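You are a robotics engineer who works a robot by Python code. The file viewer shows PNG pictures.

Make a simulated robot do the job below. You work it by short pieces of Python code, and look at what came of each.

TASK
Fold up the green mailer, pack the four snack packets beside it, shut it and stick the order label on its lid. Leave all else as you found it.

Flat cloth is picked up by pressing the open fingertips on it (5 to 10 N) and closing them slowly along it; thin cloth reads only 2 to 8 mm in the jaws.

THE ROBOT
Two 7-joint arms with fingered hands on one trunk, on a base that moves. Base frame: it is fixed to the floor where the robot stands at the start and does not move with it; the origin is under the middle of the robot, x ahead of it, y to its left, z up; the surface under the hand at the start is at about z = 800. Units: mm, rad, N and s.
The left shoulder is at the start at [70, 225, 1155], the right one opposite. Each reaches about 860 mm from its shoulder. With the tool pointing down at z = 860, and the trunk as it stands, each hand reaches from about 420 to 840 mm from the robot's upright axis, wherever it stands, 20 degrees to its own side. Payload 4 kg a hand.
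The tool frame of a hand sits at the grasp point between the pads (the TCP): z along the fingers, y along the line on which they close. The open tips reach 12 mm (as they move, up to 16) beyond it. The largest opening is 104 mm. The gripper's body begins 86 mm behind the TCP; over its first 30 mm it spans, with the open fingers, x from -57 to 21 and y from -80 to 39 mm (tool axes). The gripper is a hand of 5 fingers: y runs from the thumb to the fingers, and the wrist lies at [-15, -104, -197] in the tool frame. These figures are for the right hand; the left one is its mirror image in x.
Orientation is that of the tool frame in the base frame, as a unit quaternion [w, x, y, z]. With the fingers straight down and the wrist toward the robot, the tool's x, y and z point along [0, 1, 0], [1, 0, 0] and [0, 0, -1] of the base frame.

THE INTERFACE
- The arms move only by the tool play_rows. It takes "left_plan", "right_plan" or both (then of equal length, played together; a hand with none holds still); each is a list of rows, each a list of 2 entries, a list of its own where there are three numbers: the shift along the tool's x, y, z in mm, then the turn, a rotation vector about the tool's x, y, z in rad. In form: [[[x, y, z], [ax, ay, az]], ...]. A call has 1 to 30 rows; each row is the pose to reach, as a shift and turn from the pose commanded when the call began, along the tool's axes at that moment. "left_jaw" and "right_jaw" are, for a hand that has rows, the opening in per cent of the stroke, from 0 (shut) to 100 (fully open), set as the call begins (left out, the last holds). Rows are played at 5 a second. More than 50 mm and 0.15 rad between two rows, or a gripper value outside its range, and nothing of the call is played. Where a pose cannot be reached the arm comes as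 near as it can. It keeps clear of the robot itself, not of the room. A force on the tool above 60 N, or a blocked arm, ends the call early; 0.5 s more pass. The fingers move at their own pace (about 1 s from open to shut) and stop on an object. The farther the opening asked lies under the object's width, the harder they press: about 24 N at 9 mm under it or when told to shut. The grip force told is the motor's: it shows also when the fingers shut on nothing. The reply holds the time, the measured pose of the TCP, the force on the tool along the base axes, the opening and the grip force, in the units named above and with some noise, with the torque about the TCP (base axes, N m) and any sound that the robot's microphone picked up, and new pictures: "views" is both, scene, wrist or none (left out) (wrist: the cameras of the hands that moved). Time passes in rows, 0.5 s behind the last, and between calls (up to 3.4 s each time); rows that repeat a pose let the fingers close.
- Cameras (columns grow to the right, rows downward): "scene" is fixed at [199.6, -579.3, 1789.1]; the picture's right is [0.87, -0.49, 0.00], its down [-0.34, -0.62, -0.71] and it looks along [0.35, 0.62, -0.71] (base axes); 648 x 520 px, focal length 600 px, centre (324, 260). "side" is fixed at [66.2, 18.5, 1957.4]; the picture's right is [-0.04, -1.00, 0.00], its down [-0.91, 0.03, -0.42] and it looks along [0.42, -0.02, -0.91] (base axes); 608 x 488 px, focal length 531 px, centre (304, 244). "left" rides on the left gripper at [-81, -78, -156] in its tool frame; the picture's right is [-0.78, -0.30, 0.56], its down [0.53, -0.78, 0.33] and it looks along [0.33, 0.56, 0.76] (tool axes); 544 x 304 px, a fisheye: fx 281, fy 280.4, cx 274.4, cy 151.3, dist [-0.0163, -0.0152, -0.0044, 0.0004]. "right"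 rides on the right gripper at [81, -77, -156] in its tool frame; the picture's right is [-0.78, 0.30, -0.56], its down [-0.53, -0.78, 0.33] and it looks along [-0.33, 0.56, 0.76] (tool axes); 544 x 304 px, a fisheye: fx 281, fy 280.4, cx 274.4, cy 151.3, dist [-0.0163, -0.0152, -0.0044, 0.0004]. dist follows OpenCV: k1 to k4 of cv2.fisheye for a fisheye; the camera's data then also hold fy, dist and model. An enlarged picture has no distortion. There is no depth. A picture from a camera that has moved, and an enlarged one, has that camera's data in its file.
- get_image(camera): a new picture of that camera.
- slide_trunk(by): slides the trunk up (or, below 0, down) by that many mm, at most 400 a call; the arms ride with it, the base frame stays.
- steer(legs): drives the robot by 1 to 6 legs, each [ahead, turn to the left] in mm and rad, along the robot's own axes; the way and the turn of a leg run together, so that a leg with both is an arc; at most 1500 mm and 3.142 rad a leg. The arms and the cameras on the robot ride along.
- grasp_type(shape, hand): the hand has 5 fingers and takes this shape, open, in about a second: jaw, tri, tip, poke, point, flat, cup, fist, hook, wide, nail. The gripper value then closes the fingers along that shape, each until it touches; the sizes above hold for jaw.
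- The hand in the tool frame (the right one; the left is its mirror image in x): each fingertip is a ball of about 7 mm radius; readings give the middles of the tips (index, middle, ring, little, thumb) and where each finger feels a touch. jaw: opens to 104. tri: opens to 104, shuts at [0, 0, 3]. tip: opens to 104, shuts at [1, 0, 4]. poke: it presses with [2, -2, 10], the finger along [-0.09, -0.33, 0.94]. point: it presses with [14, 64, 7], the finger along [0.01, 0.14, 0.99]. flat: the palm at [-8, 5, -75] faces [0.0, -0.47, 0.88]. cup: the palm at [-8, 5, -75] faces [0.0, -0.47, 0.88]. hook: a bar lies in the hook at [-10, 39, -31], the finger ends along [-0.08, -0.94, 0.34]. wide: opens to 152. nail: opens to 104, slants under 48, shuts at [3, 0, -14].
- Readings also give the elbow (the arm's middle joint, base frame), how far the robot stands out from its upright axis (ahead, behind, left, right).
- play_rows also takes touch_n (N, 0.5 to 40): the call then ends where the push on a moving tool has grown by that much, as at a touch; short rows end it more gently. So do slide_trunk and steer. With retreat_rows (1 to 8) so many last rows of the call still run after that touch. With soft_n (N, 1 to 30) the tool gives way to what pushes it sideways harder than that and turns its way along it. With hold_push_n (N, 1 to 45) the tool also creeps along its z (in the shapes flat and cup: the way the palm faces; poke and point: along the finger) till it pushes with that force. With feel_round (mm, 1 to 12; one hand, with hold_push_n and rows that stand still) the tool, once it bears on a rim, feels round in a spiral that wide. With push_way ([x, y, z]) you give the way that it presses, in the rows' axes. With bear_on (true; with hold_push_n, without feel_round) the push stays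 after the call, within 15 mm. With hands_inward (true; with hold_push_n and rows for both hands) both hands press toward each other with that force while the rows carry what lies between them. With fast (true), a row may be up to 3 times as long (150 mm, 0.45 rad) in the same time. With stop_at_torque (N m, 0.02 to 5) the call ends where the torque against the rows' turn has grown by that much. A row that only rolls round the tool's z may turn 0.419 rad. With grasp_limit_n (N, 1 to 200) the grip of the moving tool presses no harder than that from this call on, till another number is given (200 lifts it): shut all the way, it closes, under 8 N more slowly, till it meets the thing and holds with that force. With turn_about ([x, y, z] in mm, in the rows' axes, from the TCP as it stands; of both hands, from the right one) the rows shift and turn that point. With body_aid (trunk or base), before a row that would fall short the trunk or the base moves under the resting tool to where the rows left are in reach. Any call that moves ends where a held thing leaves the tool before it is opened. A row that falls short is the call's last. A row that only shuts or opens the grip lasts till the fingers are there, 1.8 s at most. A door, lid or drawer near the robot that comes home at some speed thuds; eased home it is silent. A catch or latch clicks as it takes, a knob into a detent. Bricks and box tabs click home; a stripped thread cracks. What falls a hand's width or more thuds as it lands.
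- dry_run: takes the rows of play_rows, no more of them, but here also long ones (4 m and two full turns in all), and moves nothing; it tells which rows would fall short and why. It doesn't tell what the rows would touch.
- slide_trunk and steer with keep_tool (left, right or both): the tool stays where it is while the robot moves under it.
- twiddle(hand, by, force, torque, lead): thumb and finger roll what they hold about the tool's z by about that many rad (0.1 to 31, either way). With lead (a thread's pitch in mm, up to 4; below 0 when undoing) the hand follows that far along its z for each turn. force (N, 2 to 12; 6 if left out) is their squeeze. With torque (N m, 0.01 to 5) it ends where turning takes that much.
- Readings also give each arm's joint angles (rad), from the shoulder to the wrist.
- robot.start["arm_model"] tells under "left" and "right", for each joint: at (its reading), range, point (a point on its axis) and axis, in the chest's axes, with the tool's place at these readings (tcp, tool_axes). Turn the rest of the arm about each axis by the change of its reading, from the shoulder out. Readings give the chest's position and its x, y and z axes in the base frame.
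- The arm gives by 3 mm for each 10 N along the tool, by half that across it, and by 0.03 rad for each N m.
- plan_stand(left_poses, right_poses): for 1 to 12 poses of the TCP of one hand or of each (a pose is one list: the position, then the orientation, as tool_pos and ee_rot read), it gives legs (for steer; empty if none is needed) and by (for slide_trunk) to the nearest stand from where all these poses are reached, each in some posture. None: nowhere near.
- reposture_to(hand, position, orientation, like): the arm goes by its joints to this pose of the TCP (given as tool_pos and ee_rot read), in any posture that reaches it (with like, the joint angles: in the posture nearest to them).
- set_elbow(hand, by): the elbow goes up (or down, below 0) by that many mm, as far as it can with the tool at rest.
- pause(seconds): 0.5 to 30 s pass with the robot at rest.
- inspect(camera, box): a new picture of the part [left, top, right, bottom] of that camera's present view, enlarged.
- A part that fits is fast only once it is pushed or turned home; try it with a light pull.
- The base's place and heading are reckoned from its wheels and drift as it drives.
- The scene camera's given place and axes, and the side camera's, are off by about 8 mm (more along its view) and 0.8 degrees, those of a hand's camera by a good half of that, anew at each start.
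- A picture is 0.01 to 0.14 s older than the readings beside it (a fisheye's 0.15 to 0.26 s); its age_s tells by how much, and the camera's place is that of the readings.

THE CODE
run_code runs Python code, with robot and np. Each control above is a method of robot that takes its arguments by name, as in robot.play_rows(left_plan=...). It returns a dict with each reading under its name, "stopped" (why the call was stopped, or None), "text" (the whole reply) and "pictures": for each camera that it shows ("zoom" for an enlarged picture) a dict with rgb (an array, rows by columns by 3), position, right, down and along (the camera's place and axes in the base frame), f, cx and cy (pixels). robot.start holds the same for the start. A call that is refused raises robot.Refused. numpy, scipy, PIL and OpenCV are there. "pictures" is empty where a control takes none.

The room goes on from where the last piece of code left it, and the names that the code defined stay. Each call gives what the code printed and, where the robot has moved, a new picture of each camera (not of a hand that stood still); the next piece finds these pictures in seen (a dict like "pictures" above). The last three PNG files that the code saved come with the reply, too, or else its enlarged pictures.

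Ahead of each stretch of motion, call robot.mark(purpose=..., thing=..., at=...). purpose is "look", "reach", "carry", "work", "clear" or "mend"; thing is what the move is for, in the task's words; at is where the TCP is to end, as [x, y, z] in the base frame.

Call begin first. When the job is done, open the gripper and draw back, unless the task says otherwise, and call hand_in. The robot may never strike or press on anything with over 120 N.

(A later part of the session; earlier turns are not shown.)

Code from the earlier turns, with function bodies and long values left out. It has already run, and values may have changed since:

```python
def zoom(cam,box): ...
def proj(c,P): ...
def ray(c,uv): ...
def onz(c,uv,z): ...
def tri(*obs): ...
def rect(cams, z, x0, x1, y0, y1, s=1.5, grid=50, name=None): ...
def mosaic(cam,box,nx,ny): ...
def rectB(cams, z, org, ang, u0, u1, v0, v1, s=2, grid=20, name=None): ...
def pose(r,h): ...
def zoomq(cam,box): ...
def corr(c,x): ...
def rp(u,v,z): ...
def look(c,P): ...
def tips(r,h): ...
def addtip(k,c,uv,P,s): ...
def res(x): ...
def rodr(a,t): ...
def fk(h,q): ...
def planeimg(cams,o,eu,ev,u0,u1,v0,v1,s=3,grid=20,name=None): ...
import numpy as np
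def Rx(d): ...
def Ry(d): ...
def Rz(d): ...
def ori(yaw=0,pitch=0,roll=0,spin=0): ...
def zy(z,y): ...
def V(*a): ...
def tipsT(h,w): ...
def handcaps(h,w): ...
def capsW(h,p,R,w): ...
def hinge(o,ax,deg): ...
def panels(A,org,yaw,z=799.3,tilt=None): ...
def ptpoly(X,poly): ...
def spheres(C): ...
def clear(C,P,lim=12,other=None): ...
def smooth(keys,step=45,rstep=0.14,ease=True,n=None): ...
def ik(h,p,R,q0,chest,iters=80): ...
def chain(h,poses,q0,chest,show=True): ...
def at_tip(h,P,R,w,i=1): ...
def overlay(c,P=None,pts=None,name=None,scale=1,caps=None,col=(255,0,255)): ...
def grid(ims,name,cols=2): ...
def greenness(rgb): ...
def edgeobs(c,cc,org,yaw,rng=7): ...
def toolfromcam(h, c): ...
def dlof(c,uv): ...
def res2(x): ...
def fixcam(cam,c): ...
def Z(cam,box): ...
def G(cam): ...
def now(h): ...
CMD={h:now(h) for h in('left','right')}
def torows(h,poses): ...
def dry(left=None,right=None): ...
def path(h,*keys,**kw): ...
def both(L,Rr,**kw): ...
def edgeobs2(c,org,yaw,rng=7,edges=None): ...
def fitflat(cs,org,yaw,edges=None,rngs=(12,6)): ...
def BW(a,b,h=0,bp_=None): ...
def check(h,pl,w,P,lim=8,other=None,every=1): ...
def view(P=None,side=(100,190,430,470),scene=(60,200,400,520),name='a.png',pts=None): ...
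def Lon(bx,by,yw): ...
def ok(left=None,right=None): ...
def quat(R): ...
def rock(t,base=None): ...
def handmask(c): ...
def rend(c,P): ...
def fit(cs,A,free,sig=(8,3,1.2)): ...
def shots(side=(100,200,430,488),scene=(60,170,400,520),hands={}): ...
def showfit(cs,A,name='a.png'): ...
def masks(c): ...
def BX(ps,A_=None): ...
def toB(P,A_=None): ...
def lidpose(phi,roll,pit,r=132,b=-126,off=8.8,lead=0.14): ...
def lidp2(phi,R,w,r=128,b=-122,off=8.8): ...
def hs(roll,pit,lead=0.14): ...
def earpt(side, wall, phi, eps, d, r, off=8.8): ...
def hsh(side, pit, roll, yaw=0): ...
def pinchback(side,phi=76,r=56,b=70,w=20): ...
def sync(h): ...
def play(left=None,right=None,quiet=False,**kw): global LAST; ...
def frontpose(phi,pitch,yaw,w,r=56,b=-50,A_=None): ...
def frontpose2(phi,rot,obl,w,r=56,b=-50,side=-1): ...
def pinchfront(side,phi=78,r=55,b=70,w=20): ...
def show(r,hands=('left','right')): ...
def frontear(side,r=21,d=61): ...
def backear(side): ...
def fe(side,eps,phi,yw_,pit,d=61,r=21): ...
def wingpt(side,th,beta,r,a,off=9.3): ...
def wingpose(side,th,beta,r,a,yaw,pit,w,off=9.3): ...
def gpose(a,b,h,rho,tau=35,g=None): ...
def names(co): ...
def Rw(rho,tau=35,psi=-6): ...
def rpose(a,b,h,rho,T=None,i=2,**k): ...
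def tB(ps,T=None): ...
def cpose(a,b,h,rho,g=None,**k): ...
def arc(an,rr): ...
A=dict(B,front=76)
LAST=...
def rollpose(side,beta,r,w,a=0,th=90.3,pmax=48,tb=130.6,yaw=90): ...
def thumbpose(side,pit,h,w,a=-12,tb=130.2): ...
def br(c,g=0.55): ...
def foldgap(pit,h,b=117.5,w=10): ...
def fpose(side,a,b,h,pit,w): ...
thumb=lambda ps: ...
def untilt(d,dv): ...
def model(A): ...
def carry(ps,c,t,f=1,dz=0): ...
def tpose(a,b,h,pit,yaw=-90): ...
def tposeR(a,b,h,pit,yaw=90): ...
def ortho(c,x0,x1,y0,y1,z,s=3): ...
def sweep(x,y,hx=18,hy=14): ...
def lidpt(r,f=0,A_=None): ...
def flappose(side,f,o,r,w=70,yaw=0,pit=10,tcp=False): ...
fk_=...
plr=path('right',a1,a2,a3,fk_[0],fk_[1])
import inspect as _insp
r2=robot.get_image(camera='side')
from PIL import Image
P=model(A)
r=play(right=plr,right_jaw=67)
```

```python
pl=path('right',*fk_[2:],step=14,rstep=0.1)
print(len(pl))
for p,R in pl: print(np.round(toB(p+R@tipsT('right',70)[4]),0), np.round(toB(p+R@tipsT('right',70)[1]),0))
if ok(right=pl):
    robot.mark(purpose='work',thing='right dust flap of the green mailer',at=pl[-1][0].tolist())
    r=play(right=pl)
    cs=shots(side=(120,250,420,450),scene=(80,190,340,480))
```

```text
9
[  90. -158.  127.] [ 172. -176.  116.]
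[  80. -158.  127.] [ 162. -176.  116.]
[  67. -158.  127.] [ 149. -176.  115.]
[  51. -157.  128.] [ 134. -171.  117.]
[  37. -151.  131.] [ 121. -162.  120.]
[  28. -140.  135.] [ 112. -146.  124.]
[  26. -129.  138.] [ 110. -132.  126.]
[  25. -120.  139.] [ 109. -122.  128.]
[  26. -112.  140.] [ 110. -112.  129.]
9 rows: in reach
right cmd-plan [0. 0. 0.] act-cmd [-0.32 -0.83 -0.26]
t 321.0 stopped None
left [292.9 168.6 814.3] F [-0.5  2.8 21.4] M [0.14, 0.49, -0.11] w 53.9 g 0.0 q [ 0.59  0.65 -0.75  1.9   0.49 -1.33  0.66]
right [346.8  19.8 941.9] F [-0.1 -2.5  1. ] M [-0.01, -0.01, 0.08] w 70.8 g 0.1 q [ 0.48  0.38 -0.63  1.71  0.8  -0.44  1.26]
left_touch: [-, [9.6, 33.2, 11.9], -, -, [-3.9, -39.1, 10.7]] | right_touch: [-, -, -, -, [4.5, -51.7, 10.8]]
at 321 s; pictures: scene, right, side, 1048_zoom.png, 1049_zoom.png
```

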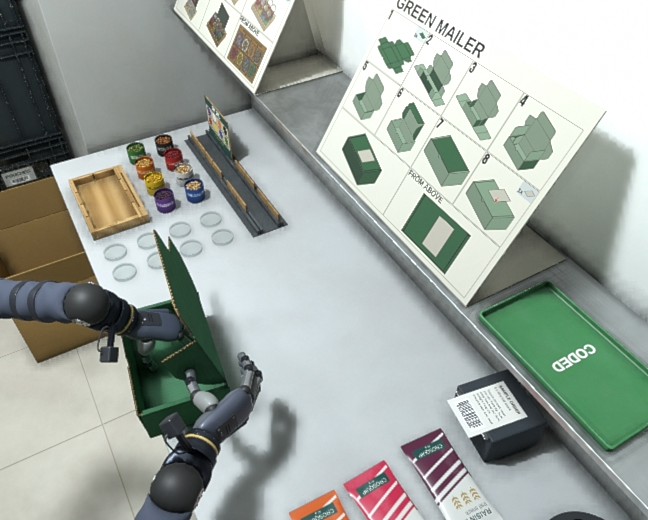

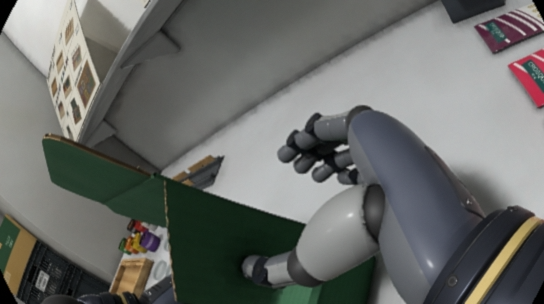

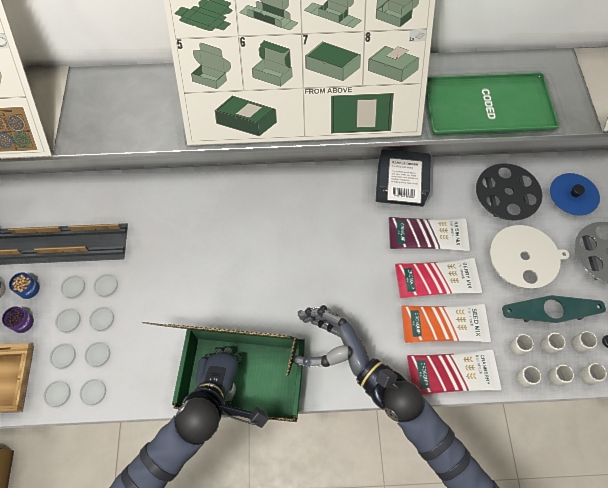

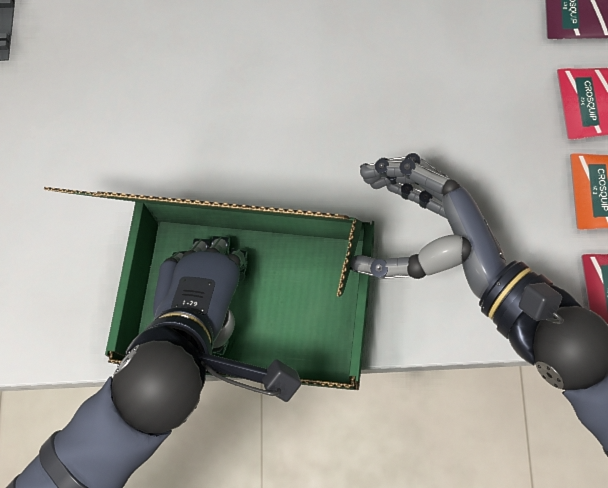

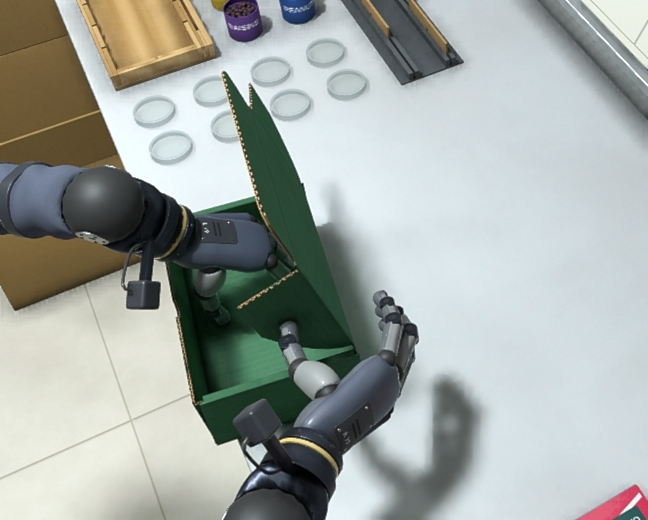

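```python
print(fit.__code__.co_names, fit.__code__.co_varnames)
A2=dict(A); A2.update(lid=30,dustR=93)
res=fit(cs,A2,['x','y','yaw','lid','dustR'])
print(res)
print(type(cs), len(cs))
```

```text
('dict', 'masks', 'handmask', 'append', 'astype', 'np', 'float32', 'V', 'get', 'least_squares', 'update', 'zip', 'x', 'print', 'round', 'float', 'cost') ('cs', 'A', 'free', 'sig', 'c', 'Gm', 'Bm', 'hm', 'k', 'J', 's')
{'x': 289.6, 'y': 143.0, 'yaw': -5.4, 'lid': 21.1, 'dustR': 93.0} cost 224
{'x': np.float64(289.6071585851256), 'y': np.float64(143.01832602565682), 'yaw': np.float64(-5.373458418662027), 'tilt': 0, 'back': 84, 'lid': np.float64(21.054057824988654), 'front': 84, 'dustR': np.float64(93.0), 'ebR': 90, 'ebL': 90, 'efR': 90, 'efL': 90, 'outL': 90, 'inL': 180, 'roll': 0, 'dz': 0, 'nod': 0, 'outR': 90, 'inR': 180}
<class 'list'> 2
at 321 s; pictures: none, as the robot has not moved
```

```python
A.update(x=297.6,y=142.5,yaw=-8.4)
ims=[]
for lid,back in [(26,86),(30,88)]:
    A2=dict(A); A2.update(lid=lid,back=back,dustR=93)
    for c in cs: ims.append(overlay(c,model(A2)))
print(type(ims[0]))
grid(ims,'ov.png')
```

```text
<class 'PIL.Image.Image'>
at 321 s; pictures: ov.png
```

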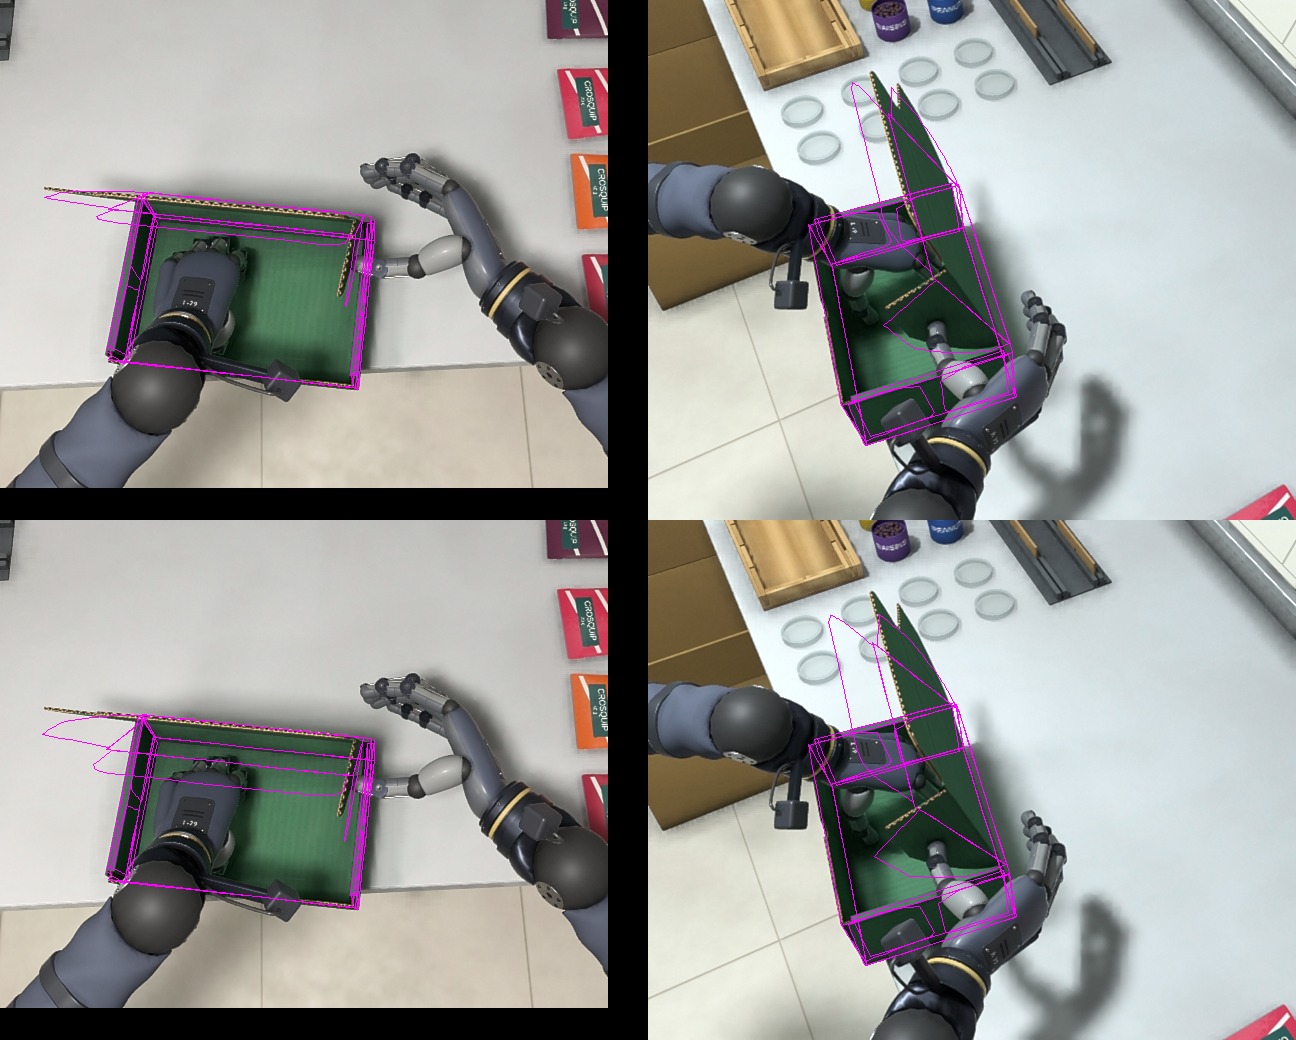

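```python
A.update(lid=9.5,back=84)
k1=[flappose(-1,48,-24,66),flappose(-1,38,-40,66)]
pl=path('right',*k1,step=14,rstep=0.1)
for p,R in pl: print(np.round(toB(p+R@tipsT('right',70)[4]),0), np.round(toB(p+R@tipsT('right',70)[1]),0))
if ok(right=pl):
    robot.mark(purpose='work',thing='right dust flap of the green mailer',at=pl[-1][0].tolist())
    r=play(right=pl)
    cs=shots(side=(120,250,420,450),scene=(80,190,340,480))
```

```text
[  27. -102.  140.] [ 111. -103.  129.]
[ 31. -89. 140.] [115. -90. 129.]
[ 38. -77. 141.] [122. -78. 130.]
[ 43. -70. 141.] [127. -70. 130.]
4 rows: in reach
right cmd-plan [0. 0. 0.] act-cmd [-1.59 -1.59 -0.13]
t 322.2 stopped None
left [292.7 168.7 814.2] F [ 0.2  2.1 20.8] M [0.07, 0.35, -0.11] w 53.9 g 0.0 q [ 0.58  0.65 -0.75  1.9   0.49 -1.32  0.66]
right [369.4  57.  943.1] F [-1.6 -1.   0.4] M [-0.01, 0.03, 0.08] w 70.3 g 0.0 q [ 0.56  0.28 -0.68  1.58  0.78 -0.42  1.26]
left_touch: [-, [9.0, 33.2, 12.2], -, -, [-3.8, -39.4, 11.9]] | right_touch: [-, -, -, -, [1.1, -38.2, 6.3]]
at 322 s; pictures: scene, right, side, 1053_zoom.png, 1054_zoom.png
```

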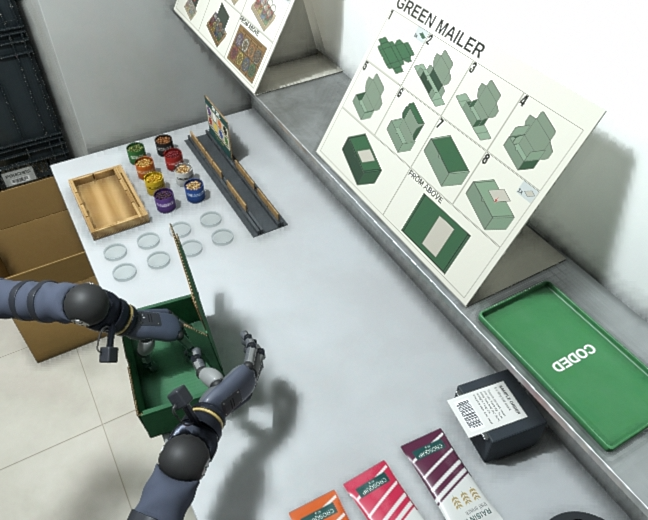

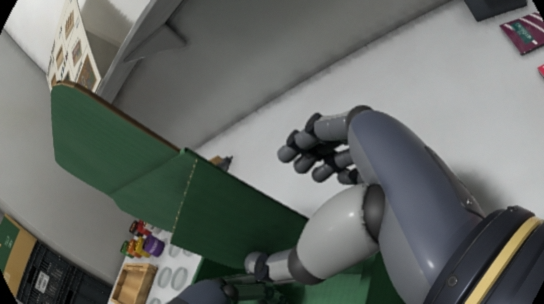

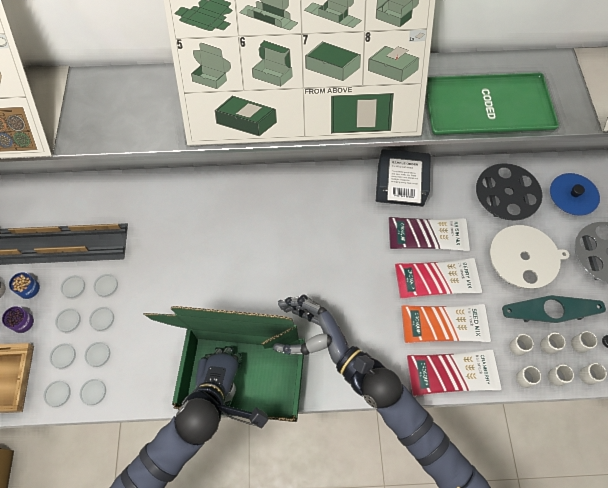

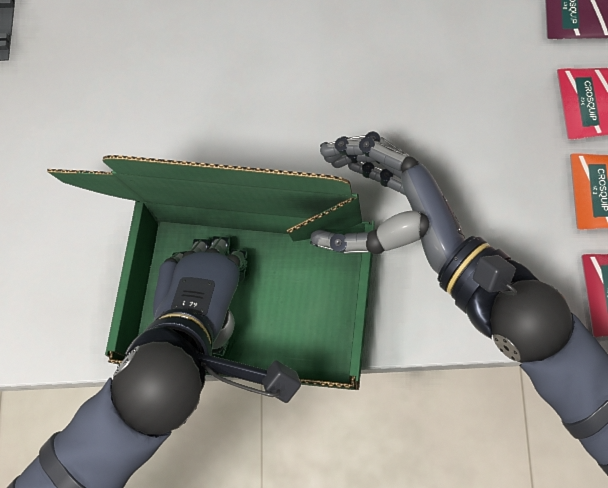

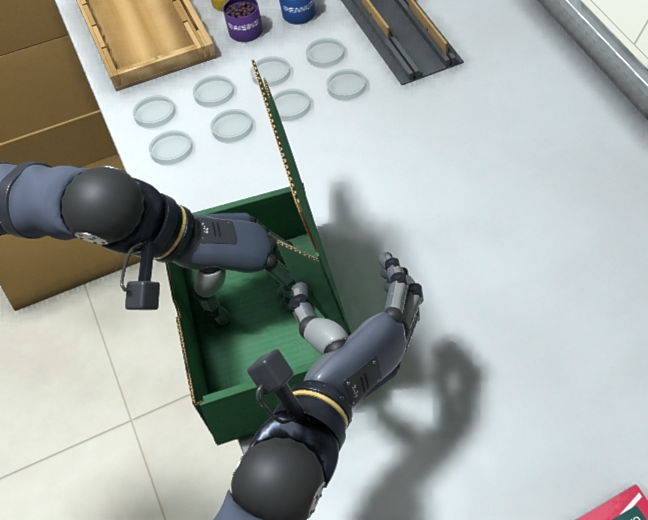

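```python
k=flappose(-1,5,-46,66,tcp=True)
print(toB(CMD['right'][0]),toB(k[0]))
pl=path('right',k,n=5)
robot.mark(purpose='work',thing='right dust flap of the green mailer',at=k[0].tolist())
r=play(right=pl,right_jaw=0,grasp_limit_n=10)
cs=shots(side=(120,250,420,450),scene=(80,190,340,480))
```

```text
[ 84.86 -72.29 141.53] [ 75.63 -66.95 143.67]
right cmd-plan [0. 0. 0.] act-cmd [-0.04 -1.72  0.03]
t 323.8 stopped None
left [293.  168.8 814.4] F [ 1.3  3.9 20.9] M [0.06, 0.49, -0.14] w 54.3 g 0.2 q [ 0.59  0.65 -0.75  1.9   0.49 -1.33  0.66]
right [362.6  63.5 945.4] F [-1.1 -1.4 -0.6] M [0.0, -0.03, 0.03] w 46.3 g 0.0 q [ 0.54  0.26 -0.67  1.61  0.73 -0.45  1.28]
left_touch: [-, [9.1, 32.5, 12.5], -, -, [-3.8, -39.5, 11.9]] | right_touch: [-, -, -, -, [1.4, -37.5, 6.0]]
at 324 s; pictures: scene, right, side, 1057_zoom.png, 1058_zoom.png
```

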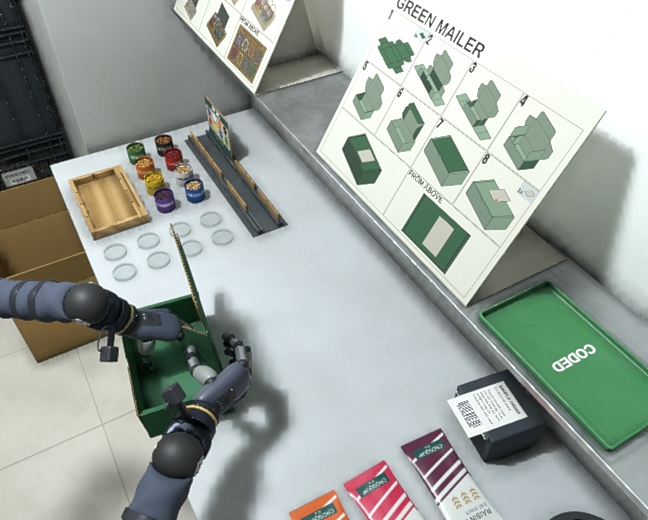

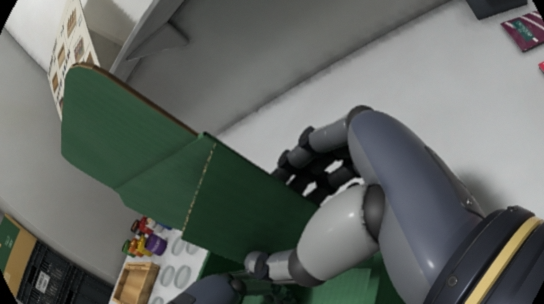

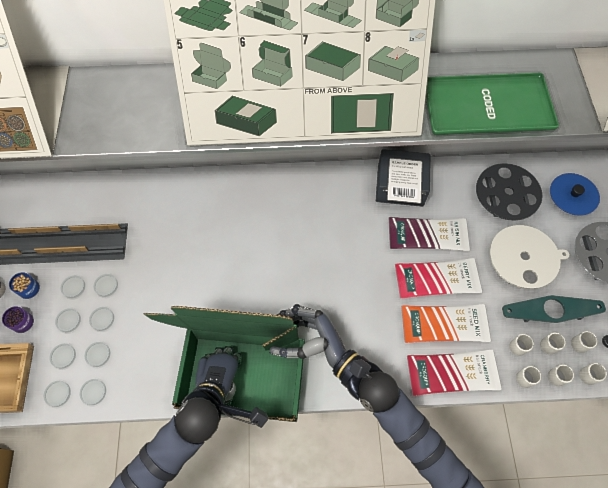

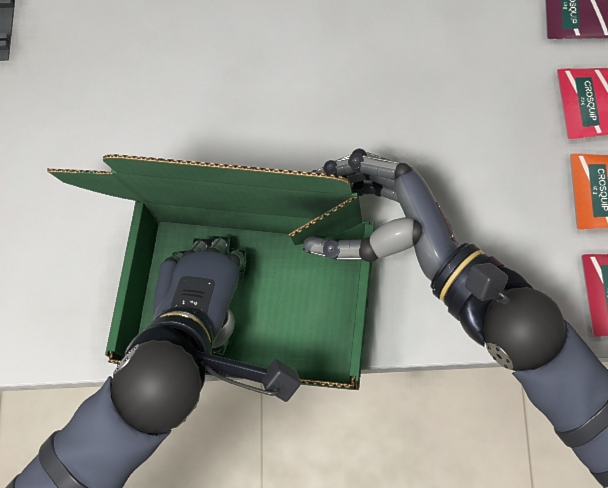

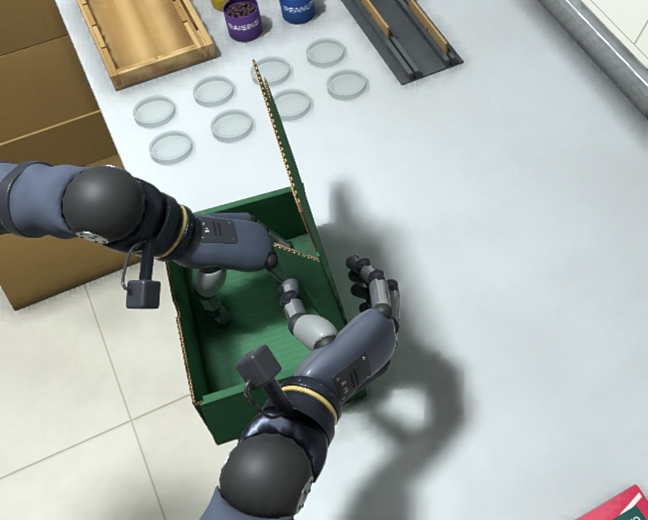

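```python
r=robot.pause(seconds=0.5); show(r); print(tips(r,'right'))
cs=shots(side=(220,280,400,420),scene=(130,260,300,440))
```

```text
t 325.2 stopped None
left [292.6 168.8 814.2] F [ 0.8  2.8 21.9] M [0.09, 0.59, -0.13] w 54.2 g 0.2 q [ 0.59  0.65 -0.75  1.9   0.49 -1.33  0.66]
right [362.7  63.8 945.6] F [ 0.1  0.2 -0.3] M [-0.03, -0.08, 0.07] w 12.9 g 7.0 q [ 0.54  0.26 -0.67  1.61  0.73 -0.45  1.28]
left_mean force: [-0.09, 3.15, 22.0] | left_touch: [-, [9.4, 34.9, 11.1], -, -, [-3.3, -39.0, 12.1]] | right_mean force: [-0.57, -0.3, -0.02] | right_touch: [-, -, [-28.3, -2.1, 0.0], [-43.0, -0.2, -11.8], [0.7, -23.7, 5.5]]
[[366.39  68.6  950.29]
 [366.25  65.3  933.71]
 [365.51  59.26 918.02]
 [364.67  44.4  905.69]
 [332.8   71.52 944.76]]
at 325 s; pictures: scene, right, side, 1061_zoom.png, 1062_zoom.png
```

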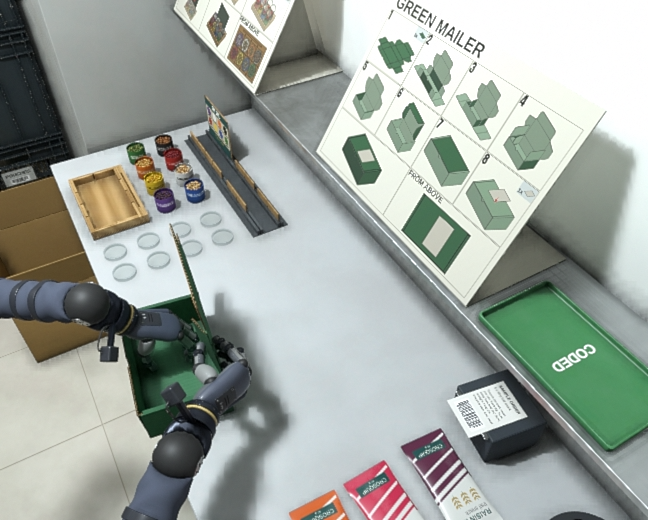

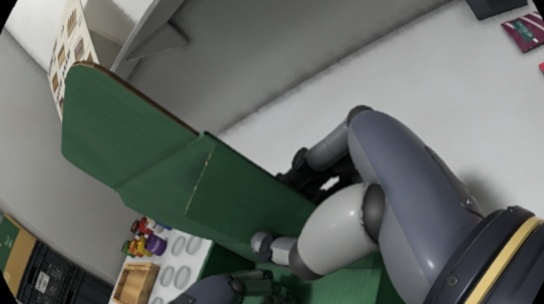

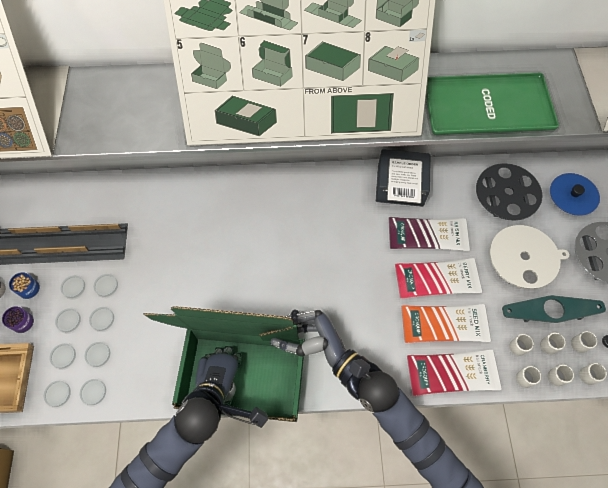

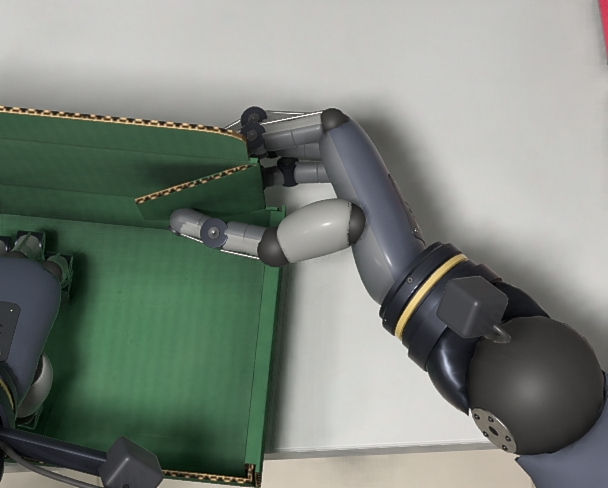

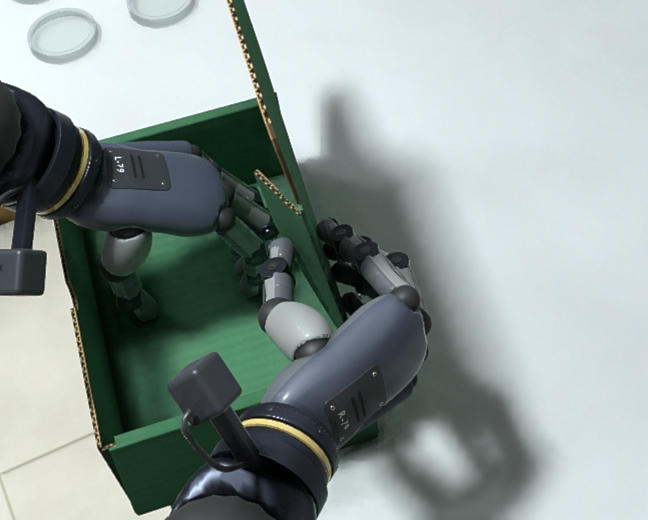

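```python
r=robot.get_image(camera='right'); print(r.keys())
cs=shots(side=(220,280,400,420),scene=(130,260,300,440))
try:
    d=robot.dry_run(right_plan=[[[0,0,0],[0,0,0]]]); print(d['text'][:1500])
except Exception as e: print(e)
```

```text
dict_keys(['stopped', 'text', 'taken', 'pictures'])
every row is in reach
right fingertips at the last pose, as now bent (base frame): [[361.0, 69.0, 951.0], [363.0, 66.0, 934.0], [364.0, 60.0, 918.0], [363.0, 46.0, 905.0], [340.0, 71.0, 945.0]]
at 326 s; pictures: scene, right, side, 1065_zoom.png, 1066_zoom.png
```

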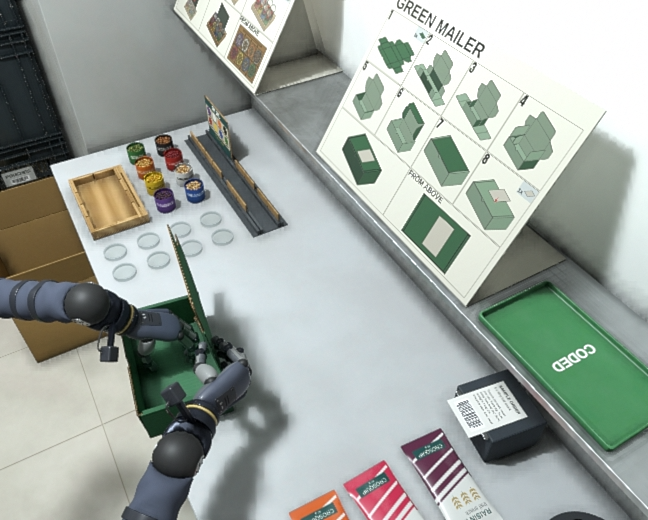

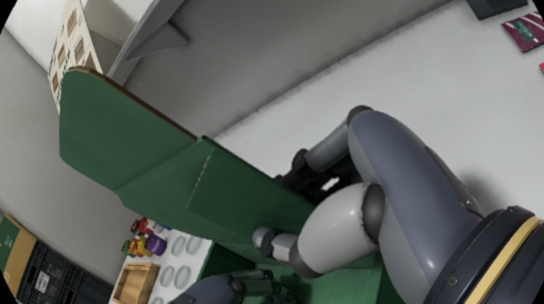

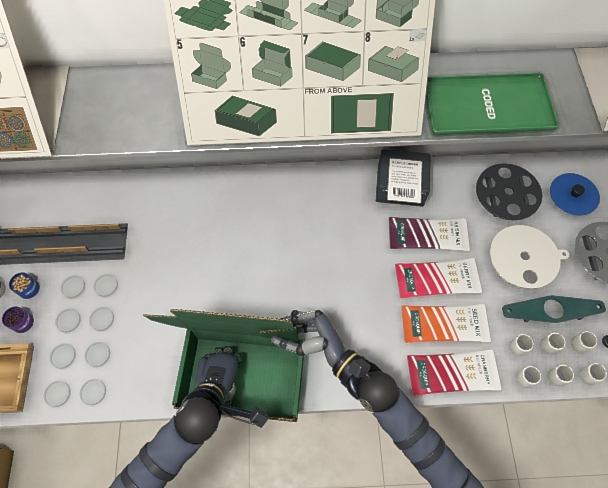

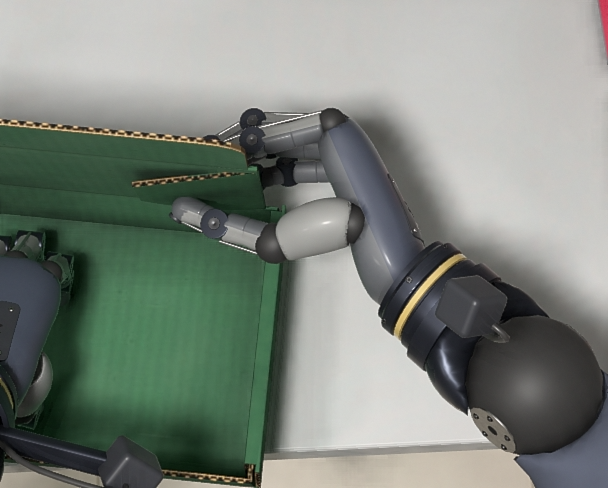

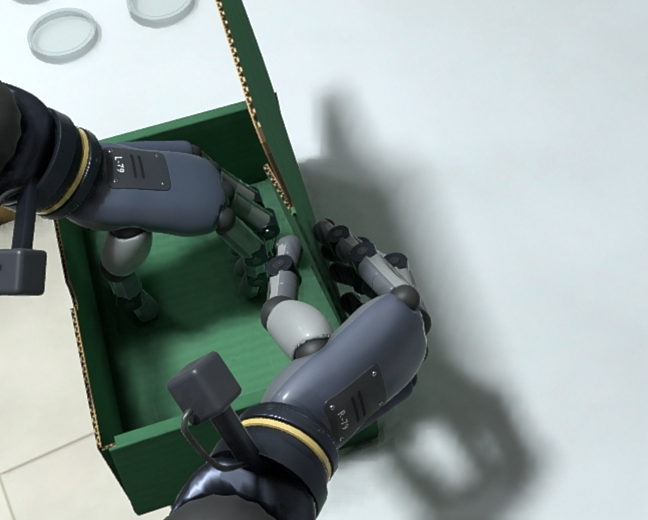

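```python
k1=[flappose(-1,44,-40,66,w=64),flappose(-1,52,-22,66,w=64),flappose(-1,56,2,66,w=64),flappose(-1,57,26,68,w=64)]
pl=path('right',*k1,step=14,rstep=0.1)
pl=[CMD['right']]*2+pl
for p,R in pl: print(np.round(toB(p+R@tipsT('right',64)[4]),0), np.round(toB(p+R@tipsT('right',64)[1]),0))
if ok(right=pl):
    robot.mark(purpose='clear',thing='right dust flap of the green mailer',at=pl[-1][0].tolist())
    r=play(right=pl,right_jaw=62,grasp_limit_n=200)
    cs=shots(side=(120,250,420,450),scene=(80,190,340,480))
```

```text
[ 36. -65. 143.] [115. -65. 132.]
[ 36. -65. 143.] [115. -65. 132.]
[ 36. -73. 141.] [115. -73. 130.]
[ 30. -84. 140.] [109. -84. 129.]
[ 26. -99. 140.] [105. -99. 129.]
[  24. -115.  140.] [ 103. -115.  129.]
[  24. -127.  141.] [ 102. -128.  130.]
[  24. -136.  142.] [ 102. -136.  131.]
8 rows: in reach
right cmd-plan [0. 0. 0.] act-cmd [ 0.48  0.24 -1.48]
t 330.0 stopped None
left [292.7 168.8 814.2] F [ 0.9  2.6 22. ] M [0.06, 0.62, -0.08] w 54.2 g 0.0 q [ 0.59  0.65 -0.75  1.9   0.49 -1.33  0.66]
right [340.   -3.3 942.6] F [-0.7 -0.7 -0.1] M [0.01, -0.03, -0.01] w 62.2 g 0.0 q [ 0.48  0.47 -0.65  1.74  0.89 -0.4   1.25]
left_touch: [-, [9.1, 34.1, 12.2], -, -, [-4.1, -39.6, 11.8]]
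at 330 s; pictures: scene, right, side, 1071_zoom.png, 1072_zoom.png
```

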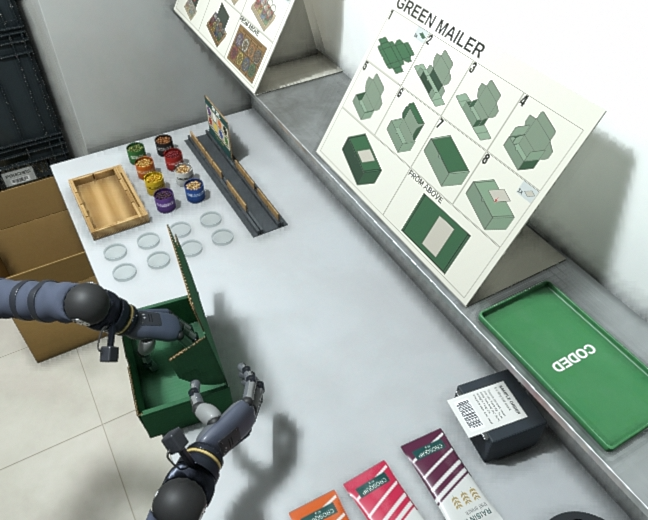

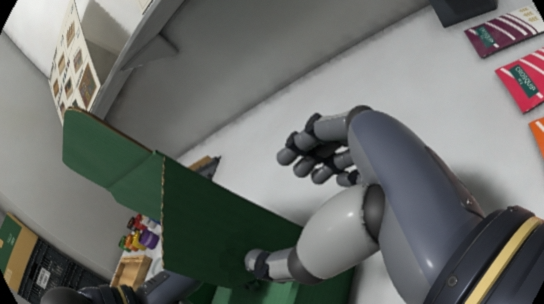

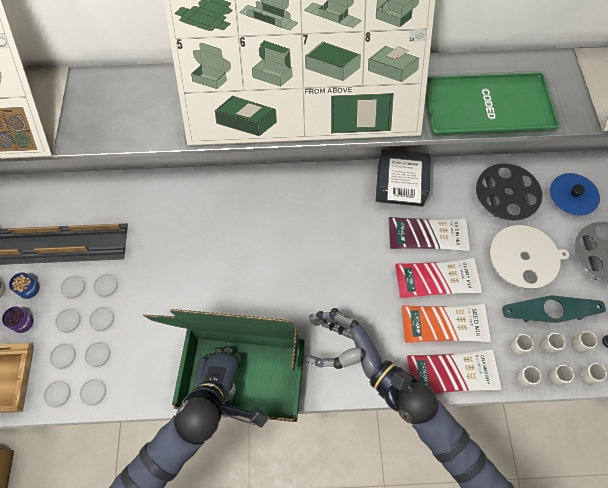

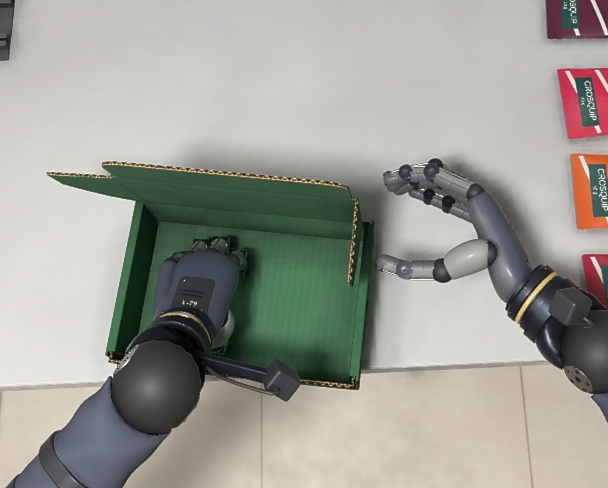

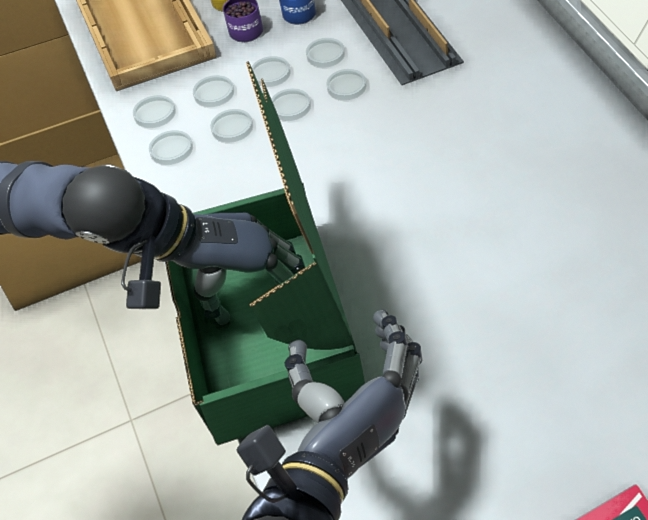

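```python
c1=Z('side',(250,300,340,400)); c2=Z('scene',(150,300,250,400))
ims=[]
for lid,du in [(15,88)]:
    A2=dict(A); A2.update(lid=lid,back=85,dustR=du)
    for c in (c1,c2): ims.append(overlay(c,{k:v for k,v in model(A2).items() if k in('lid','dustR','tuck','outR','inR')}))
ims=[Image.fromarray(c1['rgb']),Image.fromarray(c2['rgb'])]+ims
grid(ims,'ov.png')
```

```text
at 330 s; pictures: ov.png
```

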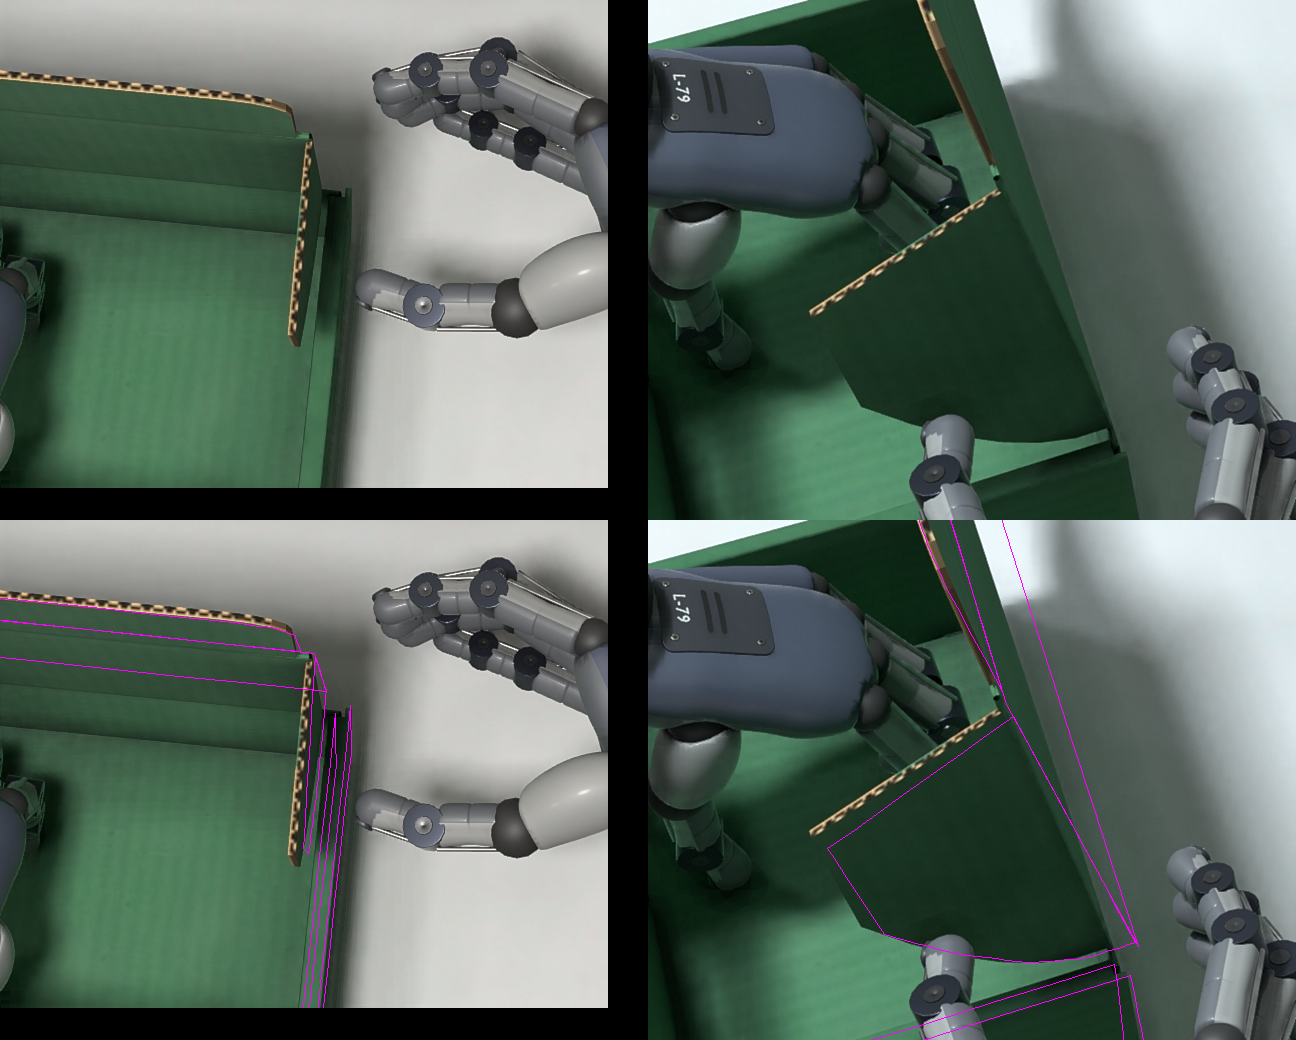

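```python
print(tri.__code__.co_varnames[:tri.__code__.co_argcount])
def T2(ca,pa,cb,pb):
    oa,da=V(*ca['position']),ray(ca,*pa) ; ob,db=V(*cb['position']),ray(cb,*pb)
    return oa,da
try:
    x=ray(c1,310,137); print(x)
except Exception as e: print('e',e)
try:
    print(tri((c1,310,137),(c2,349,185)))
except Exception as e: print('e',e)
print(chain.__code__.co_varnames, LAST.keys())
```

```text
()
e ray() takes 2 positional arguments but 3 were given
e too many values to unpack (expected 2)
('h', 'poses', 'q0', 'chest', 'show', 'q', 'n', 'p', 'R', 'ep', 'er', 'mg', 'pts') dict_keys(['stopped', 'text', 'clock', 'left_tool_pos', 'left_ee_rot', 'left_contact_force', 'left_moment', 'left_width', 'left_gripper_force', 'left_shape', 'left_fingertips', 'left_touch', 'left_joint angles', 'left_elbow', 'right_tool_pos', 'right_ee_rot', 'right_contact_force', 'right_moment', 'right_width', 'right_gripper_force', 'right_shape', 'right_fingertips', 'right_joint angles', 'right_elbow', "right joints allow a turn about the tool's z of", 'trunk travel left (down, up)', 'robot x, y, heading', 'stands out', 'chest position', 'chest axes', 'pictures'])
at 330 s; pictures: none, as the robot has not moved
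```

```python
for pa,pb in [((310,137),(349,185)),((294,345),(163,313))]:
    x=tri((c1,pa),(c2,pb)); print(x, toB(x[0] if isinstance(x,tuple) else x))
A.update(back=89,lid=10,dustR=90)
print(toB(model(A)['lid']).round(0))
ch=V(*LAST['chest position']); print(ch, LAST['left_joint angles'], LAST['right_joint angles'])
# left: out of the box, round the flap
L0=CMD['left']
kL=[BX((V(-14,25,45),ori(0,0))),BX((V(-30,40,105),ori(0,0))),BX((V(-35,120,135),ori(-25,8))),]
for side in (1,):
    print(hsh(1,10,0,0).round(2), hsh(1,10,0,-20).round(2), hsh(1,10,0,20).round(2))
print([ (toB(p).round(0),) for p,R in fk_[:2]])
for f,o,r_,y in [(-12,100,50,20),(-12,48,50,20),(-14,100,50,20),(-14,48,50,20)]:
    p,R=flappose(-1,f,o,r_,yaw=y); print(toB(p).round(0),R[:,2].round(2))
    p,R=flappose(1,f,o,r_,yaw=y); print(toB(p).round(0),(Rz(-A['yaw'])@R)[:,2].round(2))
print((Rz(-A['yaw'])@fk_[1][1])[:,2])
```

```text
(array([ 336.38,   26.85, 1026.35]), array([0.66, 0.66])) [  55.26 -108.74  224.65]
(array([271.16,  36.02, 989.91]), array([1.95, 1.95])) [ -10.61 -109.2   188.21]
[[  78. -110.   78.]
 [  55. -110.  226.]
 [  55.  110.  226.]
 [  78.  110.   78.]]
[-256.8   -1.9 1154.3] [0.586, 0.648, -0.747, 1.895, 0.494, -1.328, 0.661] [0.478, 0.468, -0.651, 1.742, 0.887, -0.401, 1.246]
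[[ 0.    1.    0.  ]
 [ 0.17  0.   -0.98]
 [-0.98  0.   -0.17]] [[ 0.06  0.94 -0.34]
 [ 0.16 -0.34 -0.93]
 [-0.98  0.   -0.17]] [[-0.06  0.94  0.34]
 [ 0.16  0.34 -0.93]
 [-0.98 -0.   -0.17]]
[(array([ 140., -217.,  131.]),), (array([ 138., -168.,  129.]),)]
[ 121. -227.  130.] [ 0.47  0.87 -0.17]
[121. 227. 130.] [ 0.34 -0.93 -0.17]
[ 121. -175.  130.] [ 0.47  0.87 -0.17]
[121. 175. 130.] [ 0.34 -0.93 -0.17]
[ 123. -227.  130.] [ 0.47  0.87 -0.17]
[123. 227. 130.] [ 0.34 -0.93 -0.17]
[ 123. -175.  130.] [ 0.47  0.87 -0.17]
[123. 175. 130.] [ 0.34 -0.93 -0.17]
[ 0.21  0.96 -0.17]
at 330 s; pictures: none, as the robot has not moved
```

```python
from scipy.spatial.transform import Rotation as Rot, Slerp
def mixR(R1,R2,t): return Slerp([0,1],Rot.from_matrix([R1,R2]))(t).as_matrix()
P=model(A)
Rh=hsh(1,10,0,12)
fl0=flappose(1,-15,98,50,yaw=12); fl1=flappose(1,-15,48,50,yaw=12)
kL=[BX((V(-15,27,50),ori(0,0))),BX((V(-22,55,108),mixR(ori(0,0),ori(-20,0),0.5))),
    BX((V(-18,150,122),ori(-38,12))),BX((V(15,232,127),mixR(ori(-55,30),Rh,0.35))),BX((V(80,250,130),mixR(ori(-55,30),Rh,0.8))),fl0,fl1]
print(ori(-38,12).round(2), Rh.round(2))
plL=path('left',*kL,step=40,rstep=0.13)
print(len(plL))
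check('left',plL,70,P,lim=12)
qL=np.array(LAST['left_joint angles']);qR=np.array(LAST['right_joint angles'])
_=chain('left',[(str(i),p) for i,p in enumerate(plL)],qL,ch)
ok(left=plL)
```

```text
[[ 0.62  0.77  0.16]
 [ 0.79 -0.6  -0.13]
 [ 0.    0.21 -0.98]] [[-0.04  0.98  0.2 ]
 [ 0.17  0.21 -0.96]
 [-0.98  0.   -0.17]]
25
0 [289. 170. 825.] ['base:m3 12']
24 [447. 291. 932.] ['dustL:t2 2']
0          err    0 0.00 margin j4 0.58 q [ 0.86  0.81 -1.1   1.93  0.61 -1.23  0.9 ] elb [   2.  449. 1004.] wr [ 187.  201. 1022.]
1          err    0 0.00 margin j4 0.55 q [ 1.01  0.85 -1.23  1.96  0.68 -1.22  0.97] elb [  13.  459. 1037.] wr [ 186.  201. 1045.]
2          err    0 0.00 margin j4 0.52 q [ 1.09  0.9  -1.26  1.99  0.78 -1.21  0.92] elb [  12.  469. 1058.] wr [ 186.  212. 1070.]
3          err    0 0.00 margin j4 0.51 q [ 1.15  0.96 -1.24  2.    0.9  -1.18  0.8 ] elb [   4.  482. 1076.] wr [ 188.  232. 1097.]
4          err    0 0.00 margin j4 0.52 q [ 1.14  1.01 -1.2   2.    0.99 -1.12  0.66] elb [ -10.  493. 1082.] wr [ 189.  256. 1107.]
5          err    0 0.00 margin j4 0.53 q [ 1.07  1.07 -1.11  1.98  1.07 -1.03  0.47] elb [ -30.  504. 1079.] wr [ 189.  286. 1107.]
6          err    0 0.00 margin j4 0.57 q [ 1.    1.13 -1.02  1.94  1.21 -0.94  0.24] elb [ -49.  514. 1078.] wr [ 193.  321. 1105.]
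7          err    0 0.00 margin j4 0.65 q [ 0.9   1.16 -0.91  1.87  1.39 -0.89 -0.06] elb [ -65.  519. 1073.] wr [ 200.  359. 1102.]
8          err    0 0.00 margin j4 0.75 q [ 0.75  1.14 -0.7   1.77  1.57 -0.93 -0.38] elb [ -73.  517. 1055.] wr [ 210.  397. 1097.]
9          err    0 0.00 margin j4 0.88 q [ 0.57  1.02 -0.39  1.64  1.65 -1.08 -0.57] elb [ -74.  500. 1013.] wr [ 222.  438. 1086.]
10         err    0 0.00 margin j6 0.78 q [ 0.54  0.91 -0.21  1.47  1.72 -1.22 -0.68] elb [-65. 480. 986.] wr [ 235.  481. 1070.]
11         err    0 0.00 margin j6 0.67 q [ 0.58  0.83 -0.13  1.28  1.79 -1.33 -0.77] elb [-48. 465. 977.] wr [ 249.  520. 1050.]
12         err    0 0.00 margin j6 0.57 q [ 0.65  0.76 -0.08  1.07  1.83 -1.43 -0.84] elb [-26. 450. 976.] wr [ 264.  551. 1027.]
13         err    0 0.00 margin j6 0.51 q [ 0.73  0.71 -0.05  0.89  1.84 -1.5  -0.85] elb [ -5. 437. 980.] wr [ 276.  567. 1007.]
14         err    0 0.00 margin j6 0.49 q [ 0.78  0.67 -0.02  0.78  1.81 -1.51 -0.77] elb [  9. 429. 986.] wr [285. 572. 998.]
15         err    0 0.00 margin j6 0.49 q [ 0.84  0.64  0.01  0.67  1.76 -1.52 -0.7 ] elb [ 23. 421. 993.] wr [292. 575. 989.]
16         err    0 0.00 margin j6 0.48 q [ 0.9   0.61  0.05  0.56  1.71 -1.52 -0.63] elb [  36.  414. 1002.] wr [300. 577. 981.]
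17         err    0 0.00 margin j4 0.40 q [ 0.97  0.58  0.11  0.44  1.63 -1.52 -0.59] elb [  50.  407. 1015.] wr [306. 577. 974.]
18         err    0 0.00 margin j4 0.22 q [ 1.06  0.57  0.19  0.26  1.51 -1.51 -0.58] elb [  64.  403. 1038.] wr [313. 576. 967.]
19         err    2 0.01 margin j4 0.09 q [ 1.14  0.55  0.3   0.13  1.38 -1.47 -0.56] elb [  73.  402. 1056.] wr [318. 569. 963.]
20         err    5 0.01 margin j4 0.00 q [ 1.19  0.54  0.3   0.04  1.36 -1.42 -0.52] elb [  80.  398. 1067.] wr [325. 555. 959.]
21         err    3 0.01 margin j4 0.07 q [ 1.15  0.5   0.36  0.1   1.32 -1.38 -0.41] elb [  82.  388. 1055.] wr [334. 540. 955.]
22         err    0 0.00 margin j4 0.26 q [ 1.05  0.45  0.34  0.29  1.37 -1.37 -0.26] elb [  77.  374. 1024.] wr [337. 527. 951.]
23         err    0 0.00 margin j4 0.50 q [ 0.92  0.42  0.24  0.53  1.49 -1.33 -0.13] elb [ 62. 362. 988.] wr [335. 506. 951.]
24         err    0 0.00 margin j4 0.69 q [ 0.81  0.4   0.18  0.73  1.55 -1.27 -0.03] elb [ 46. 355. 961.] wr [330. 481. 951.]
25 rows: left hand would fall short: row 20, 21, 22 (row 20: the arm is stretched; short by 6.0 mm and 0.035 rad; another posture of the arm reaches the last pose; with body_aid the robot looks for a place from which the rows are in reach)
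left
at 330 s; pictures: scene, side
```

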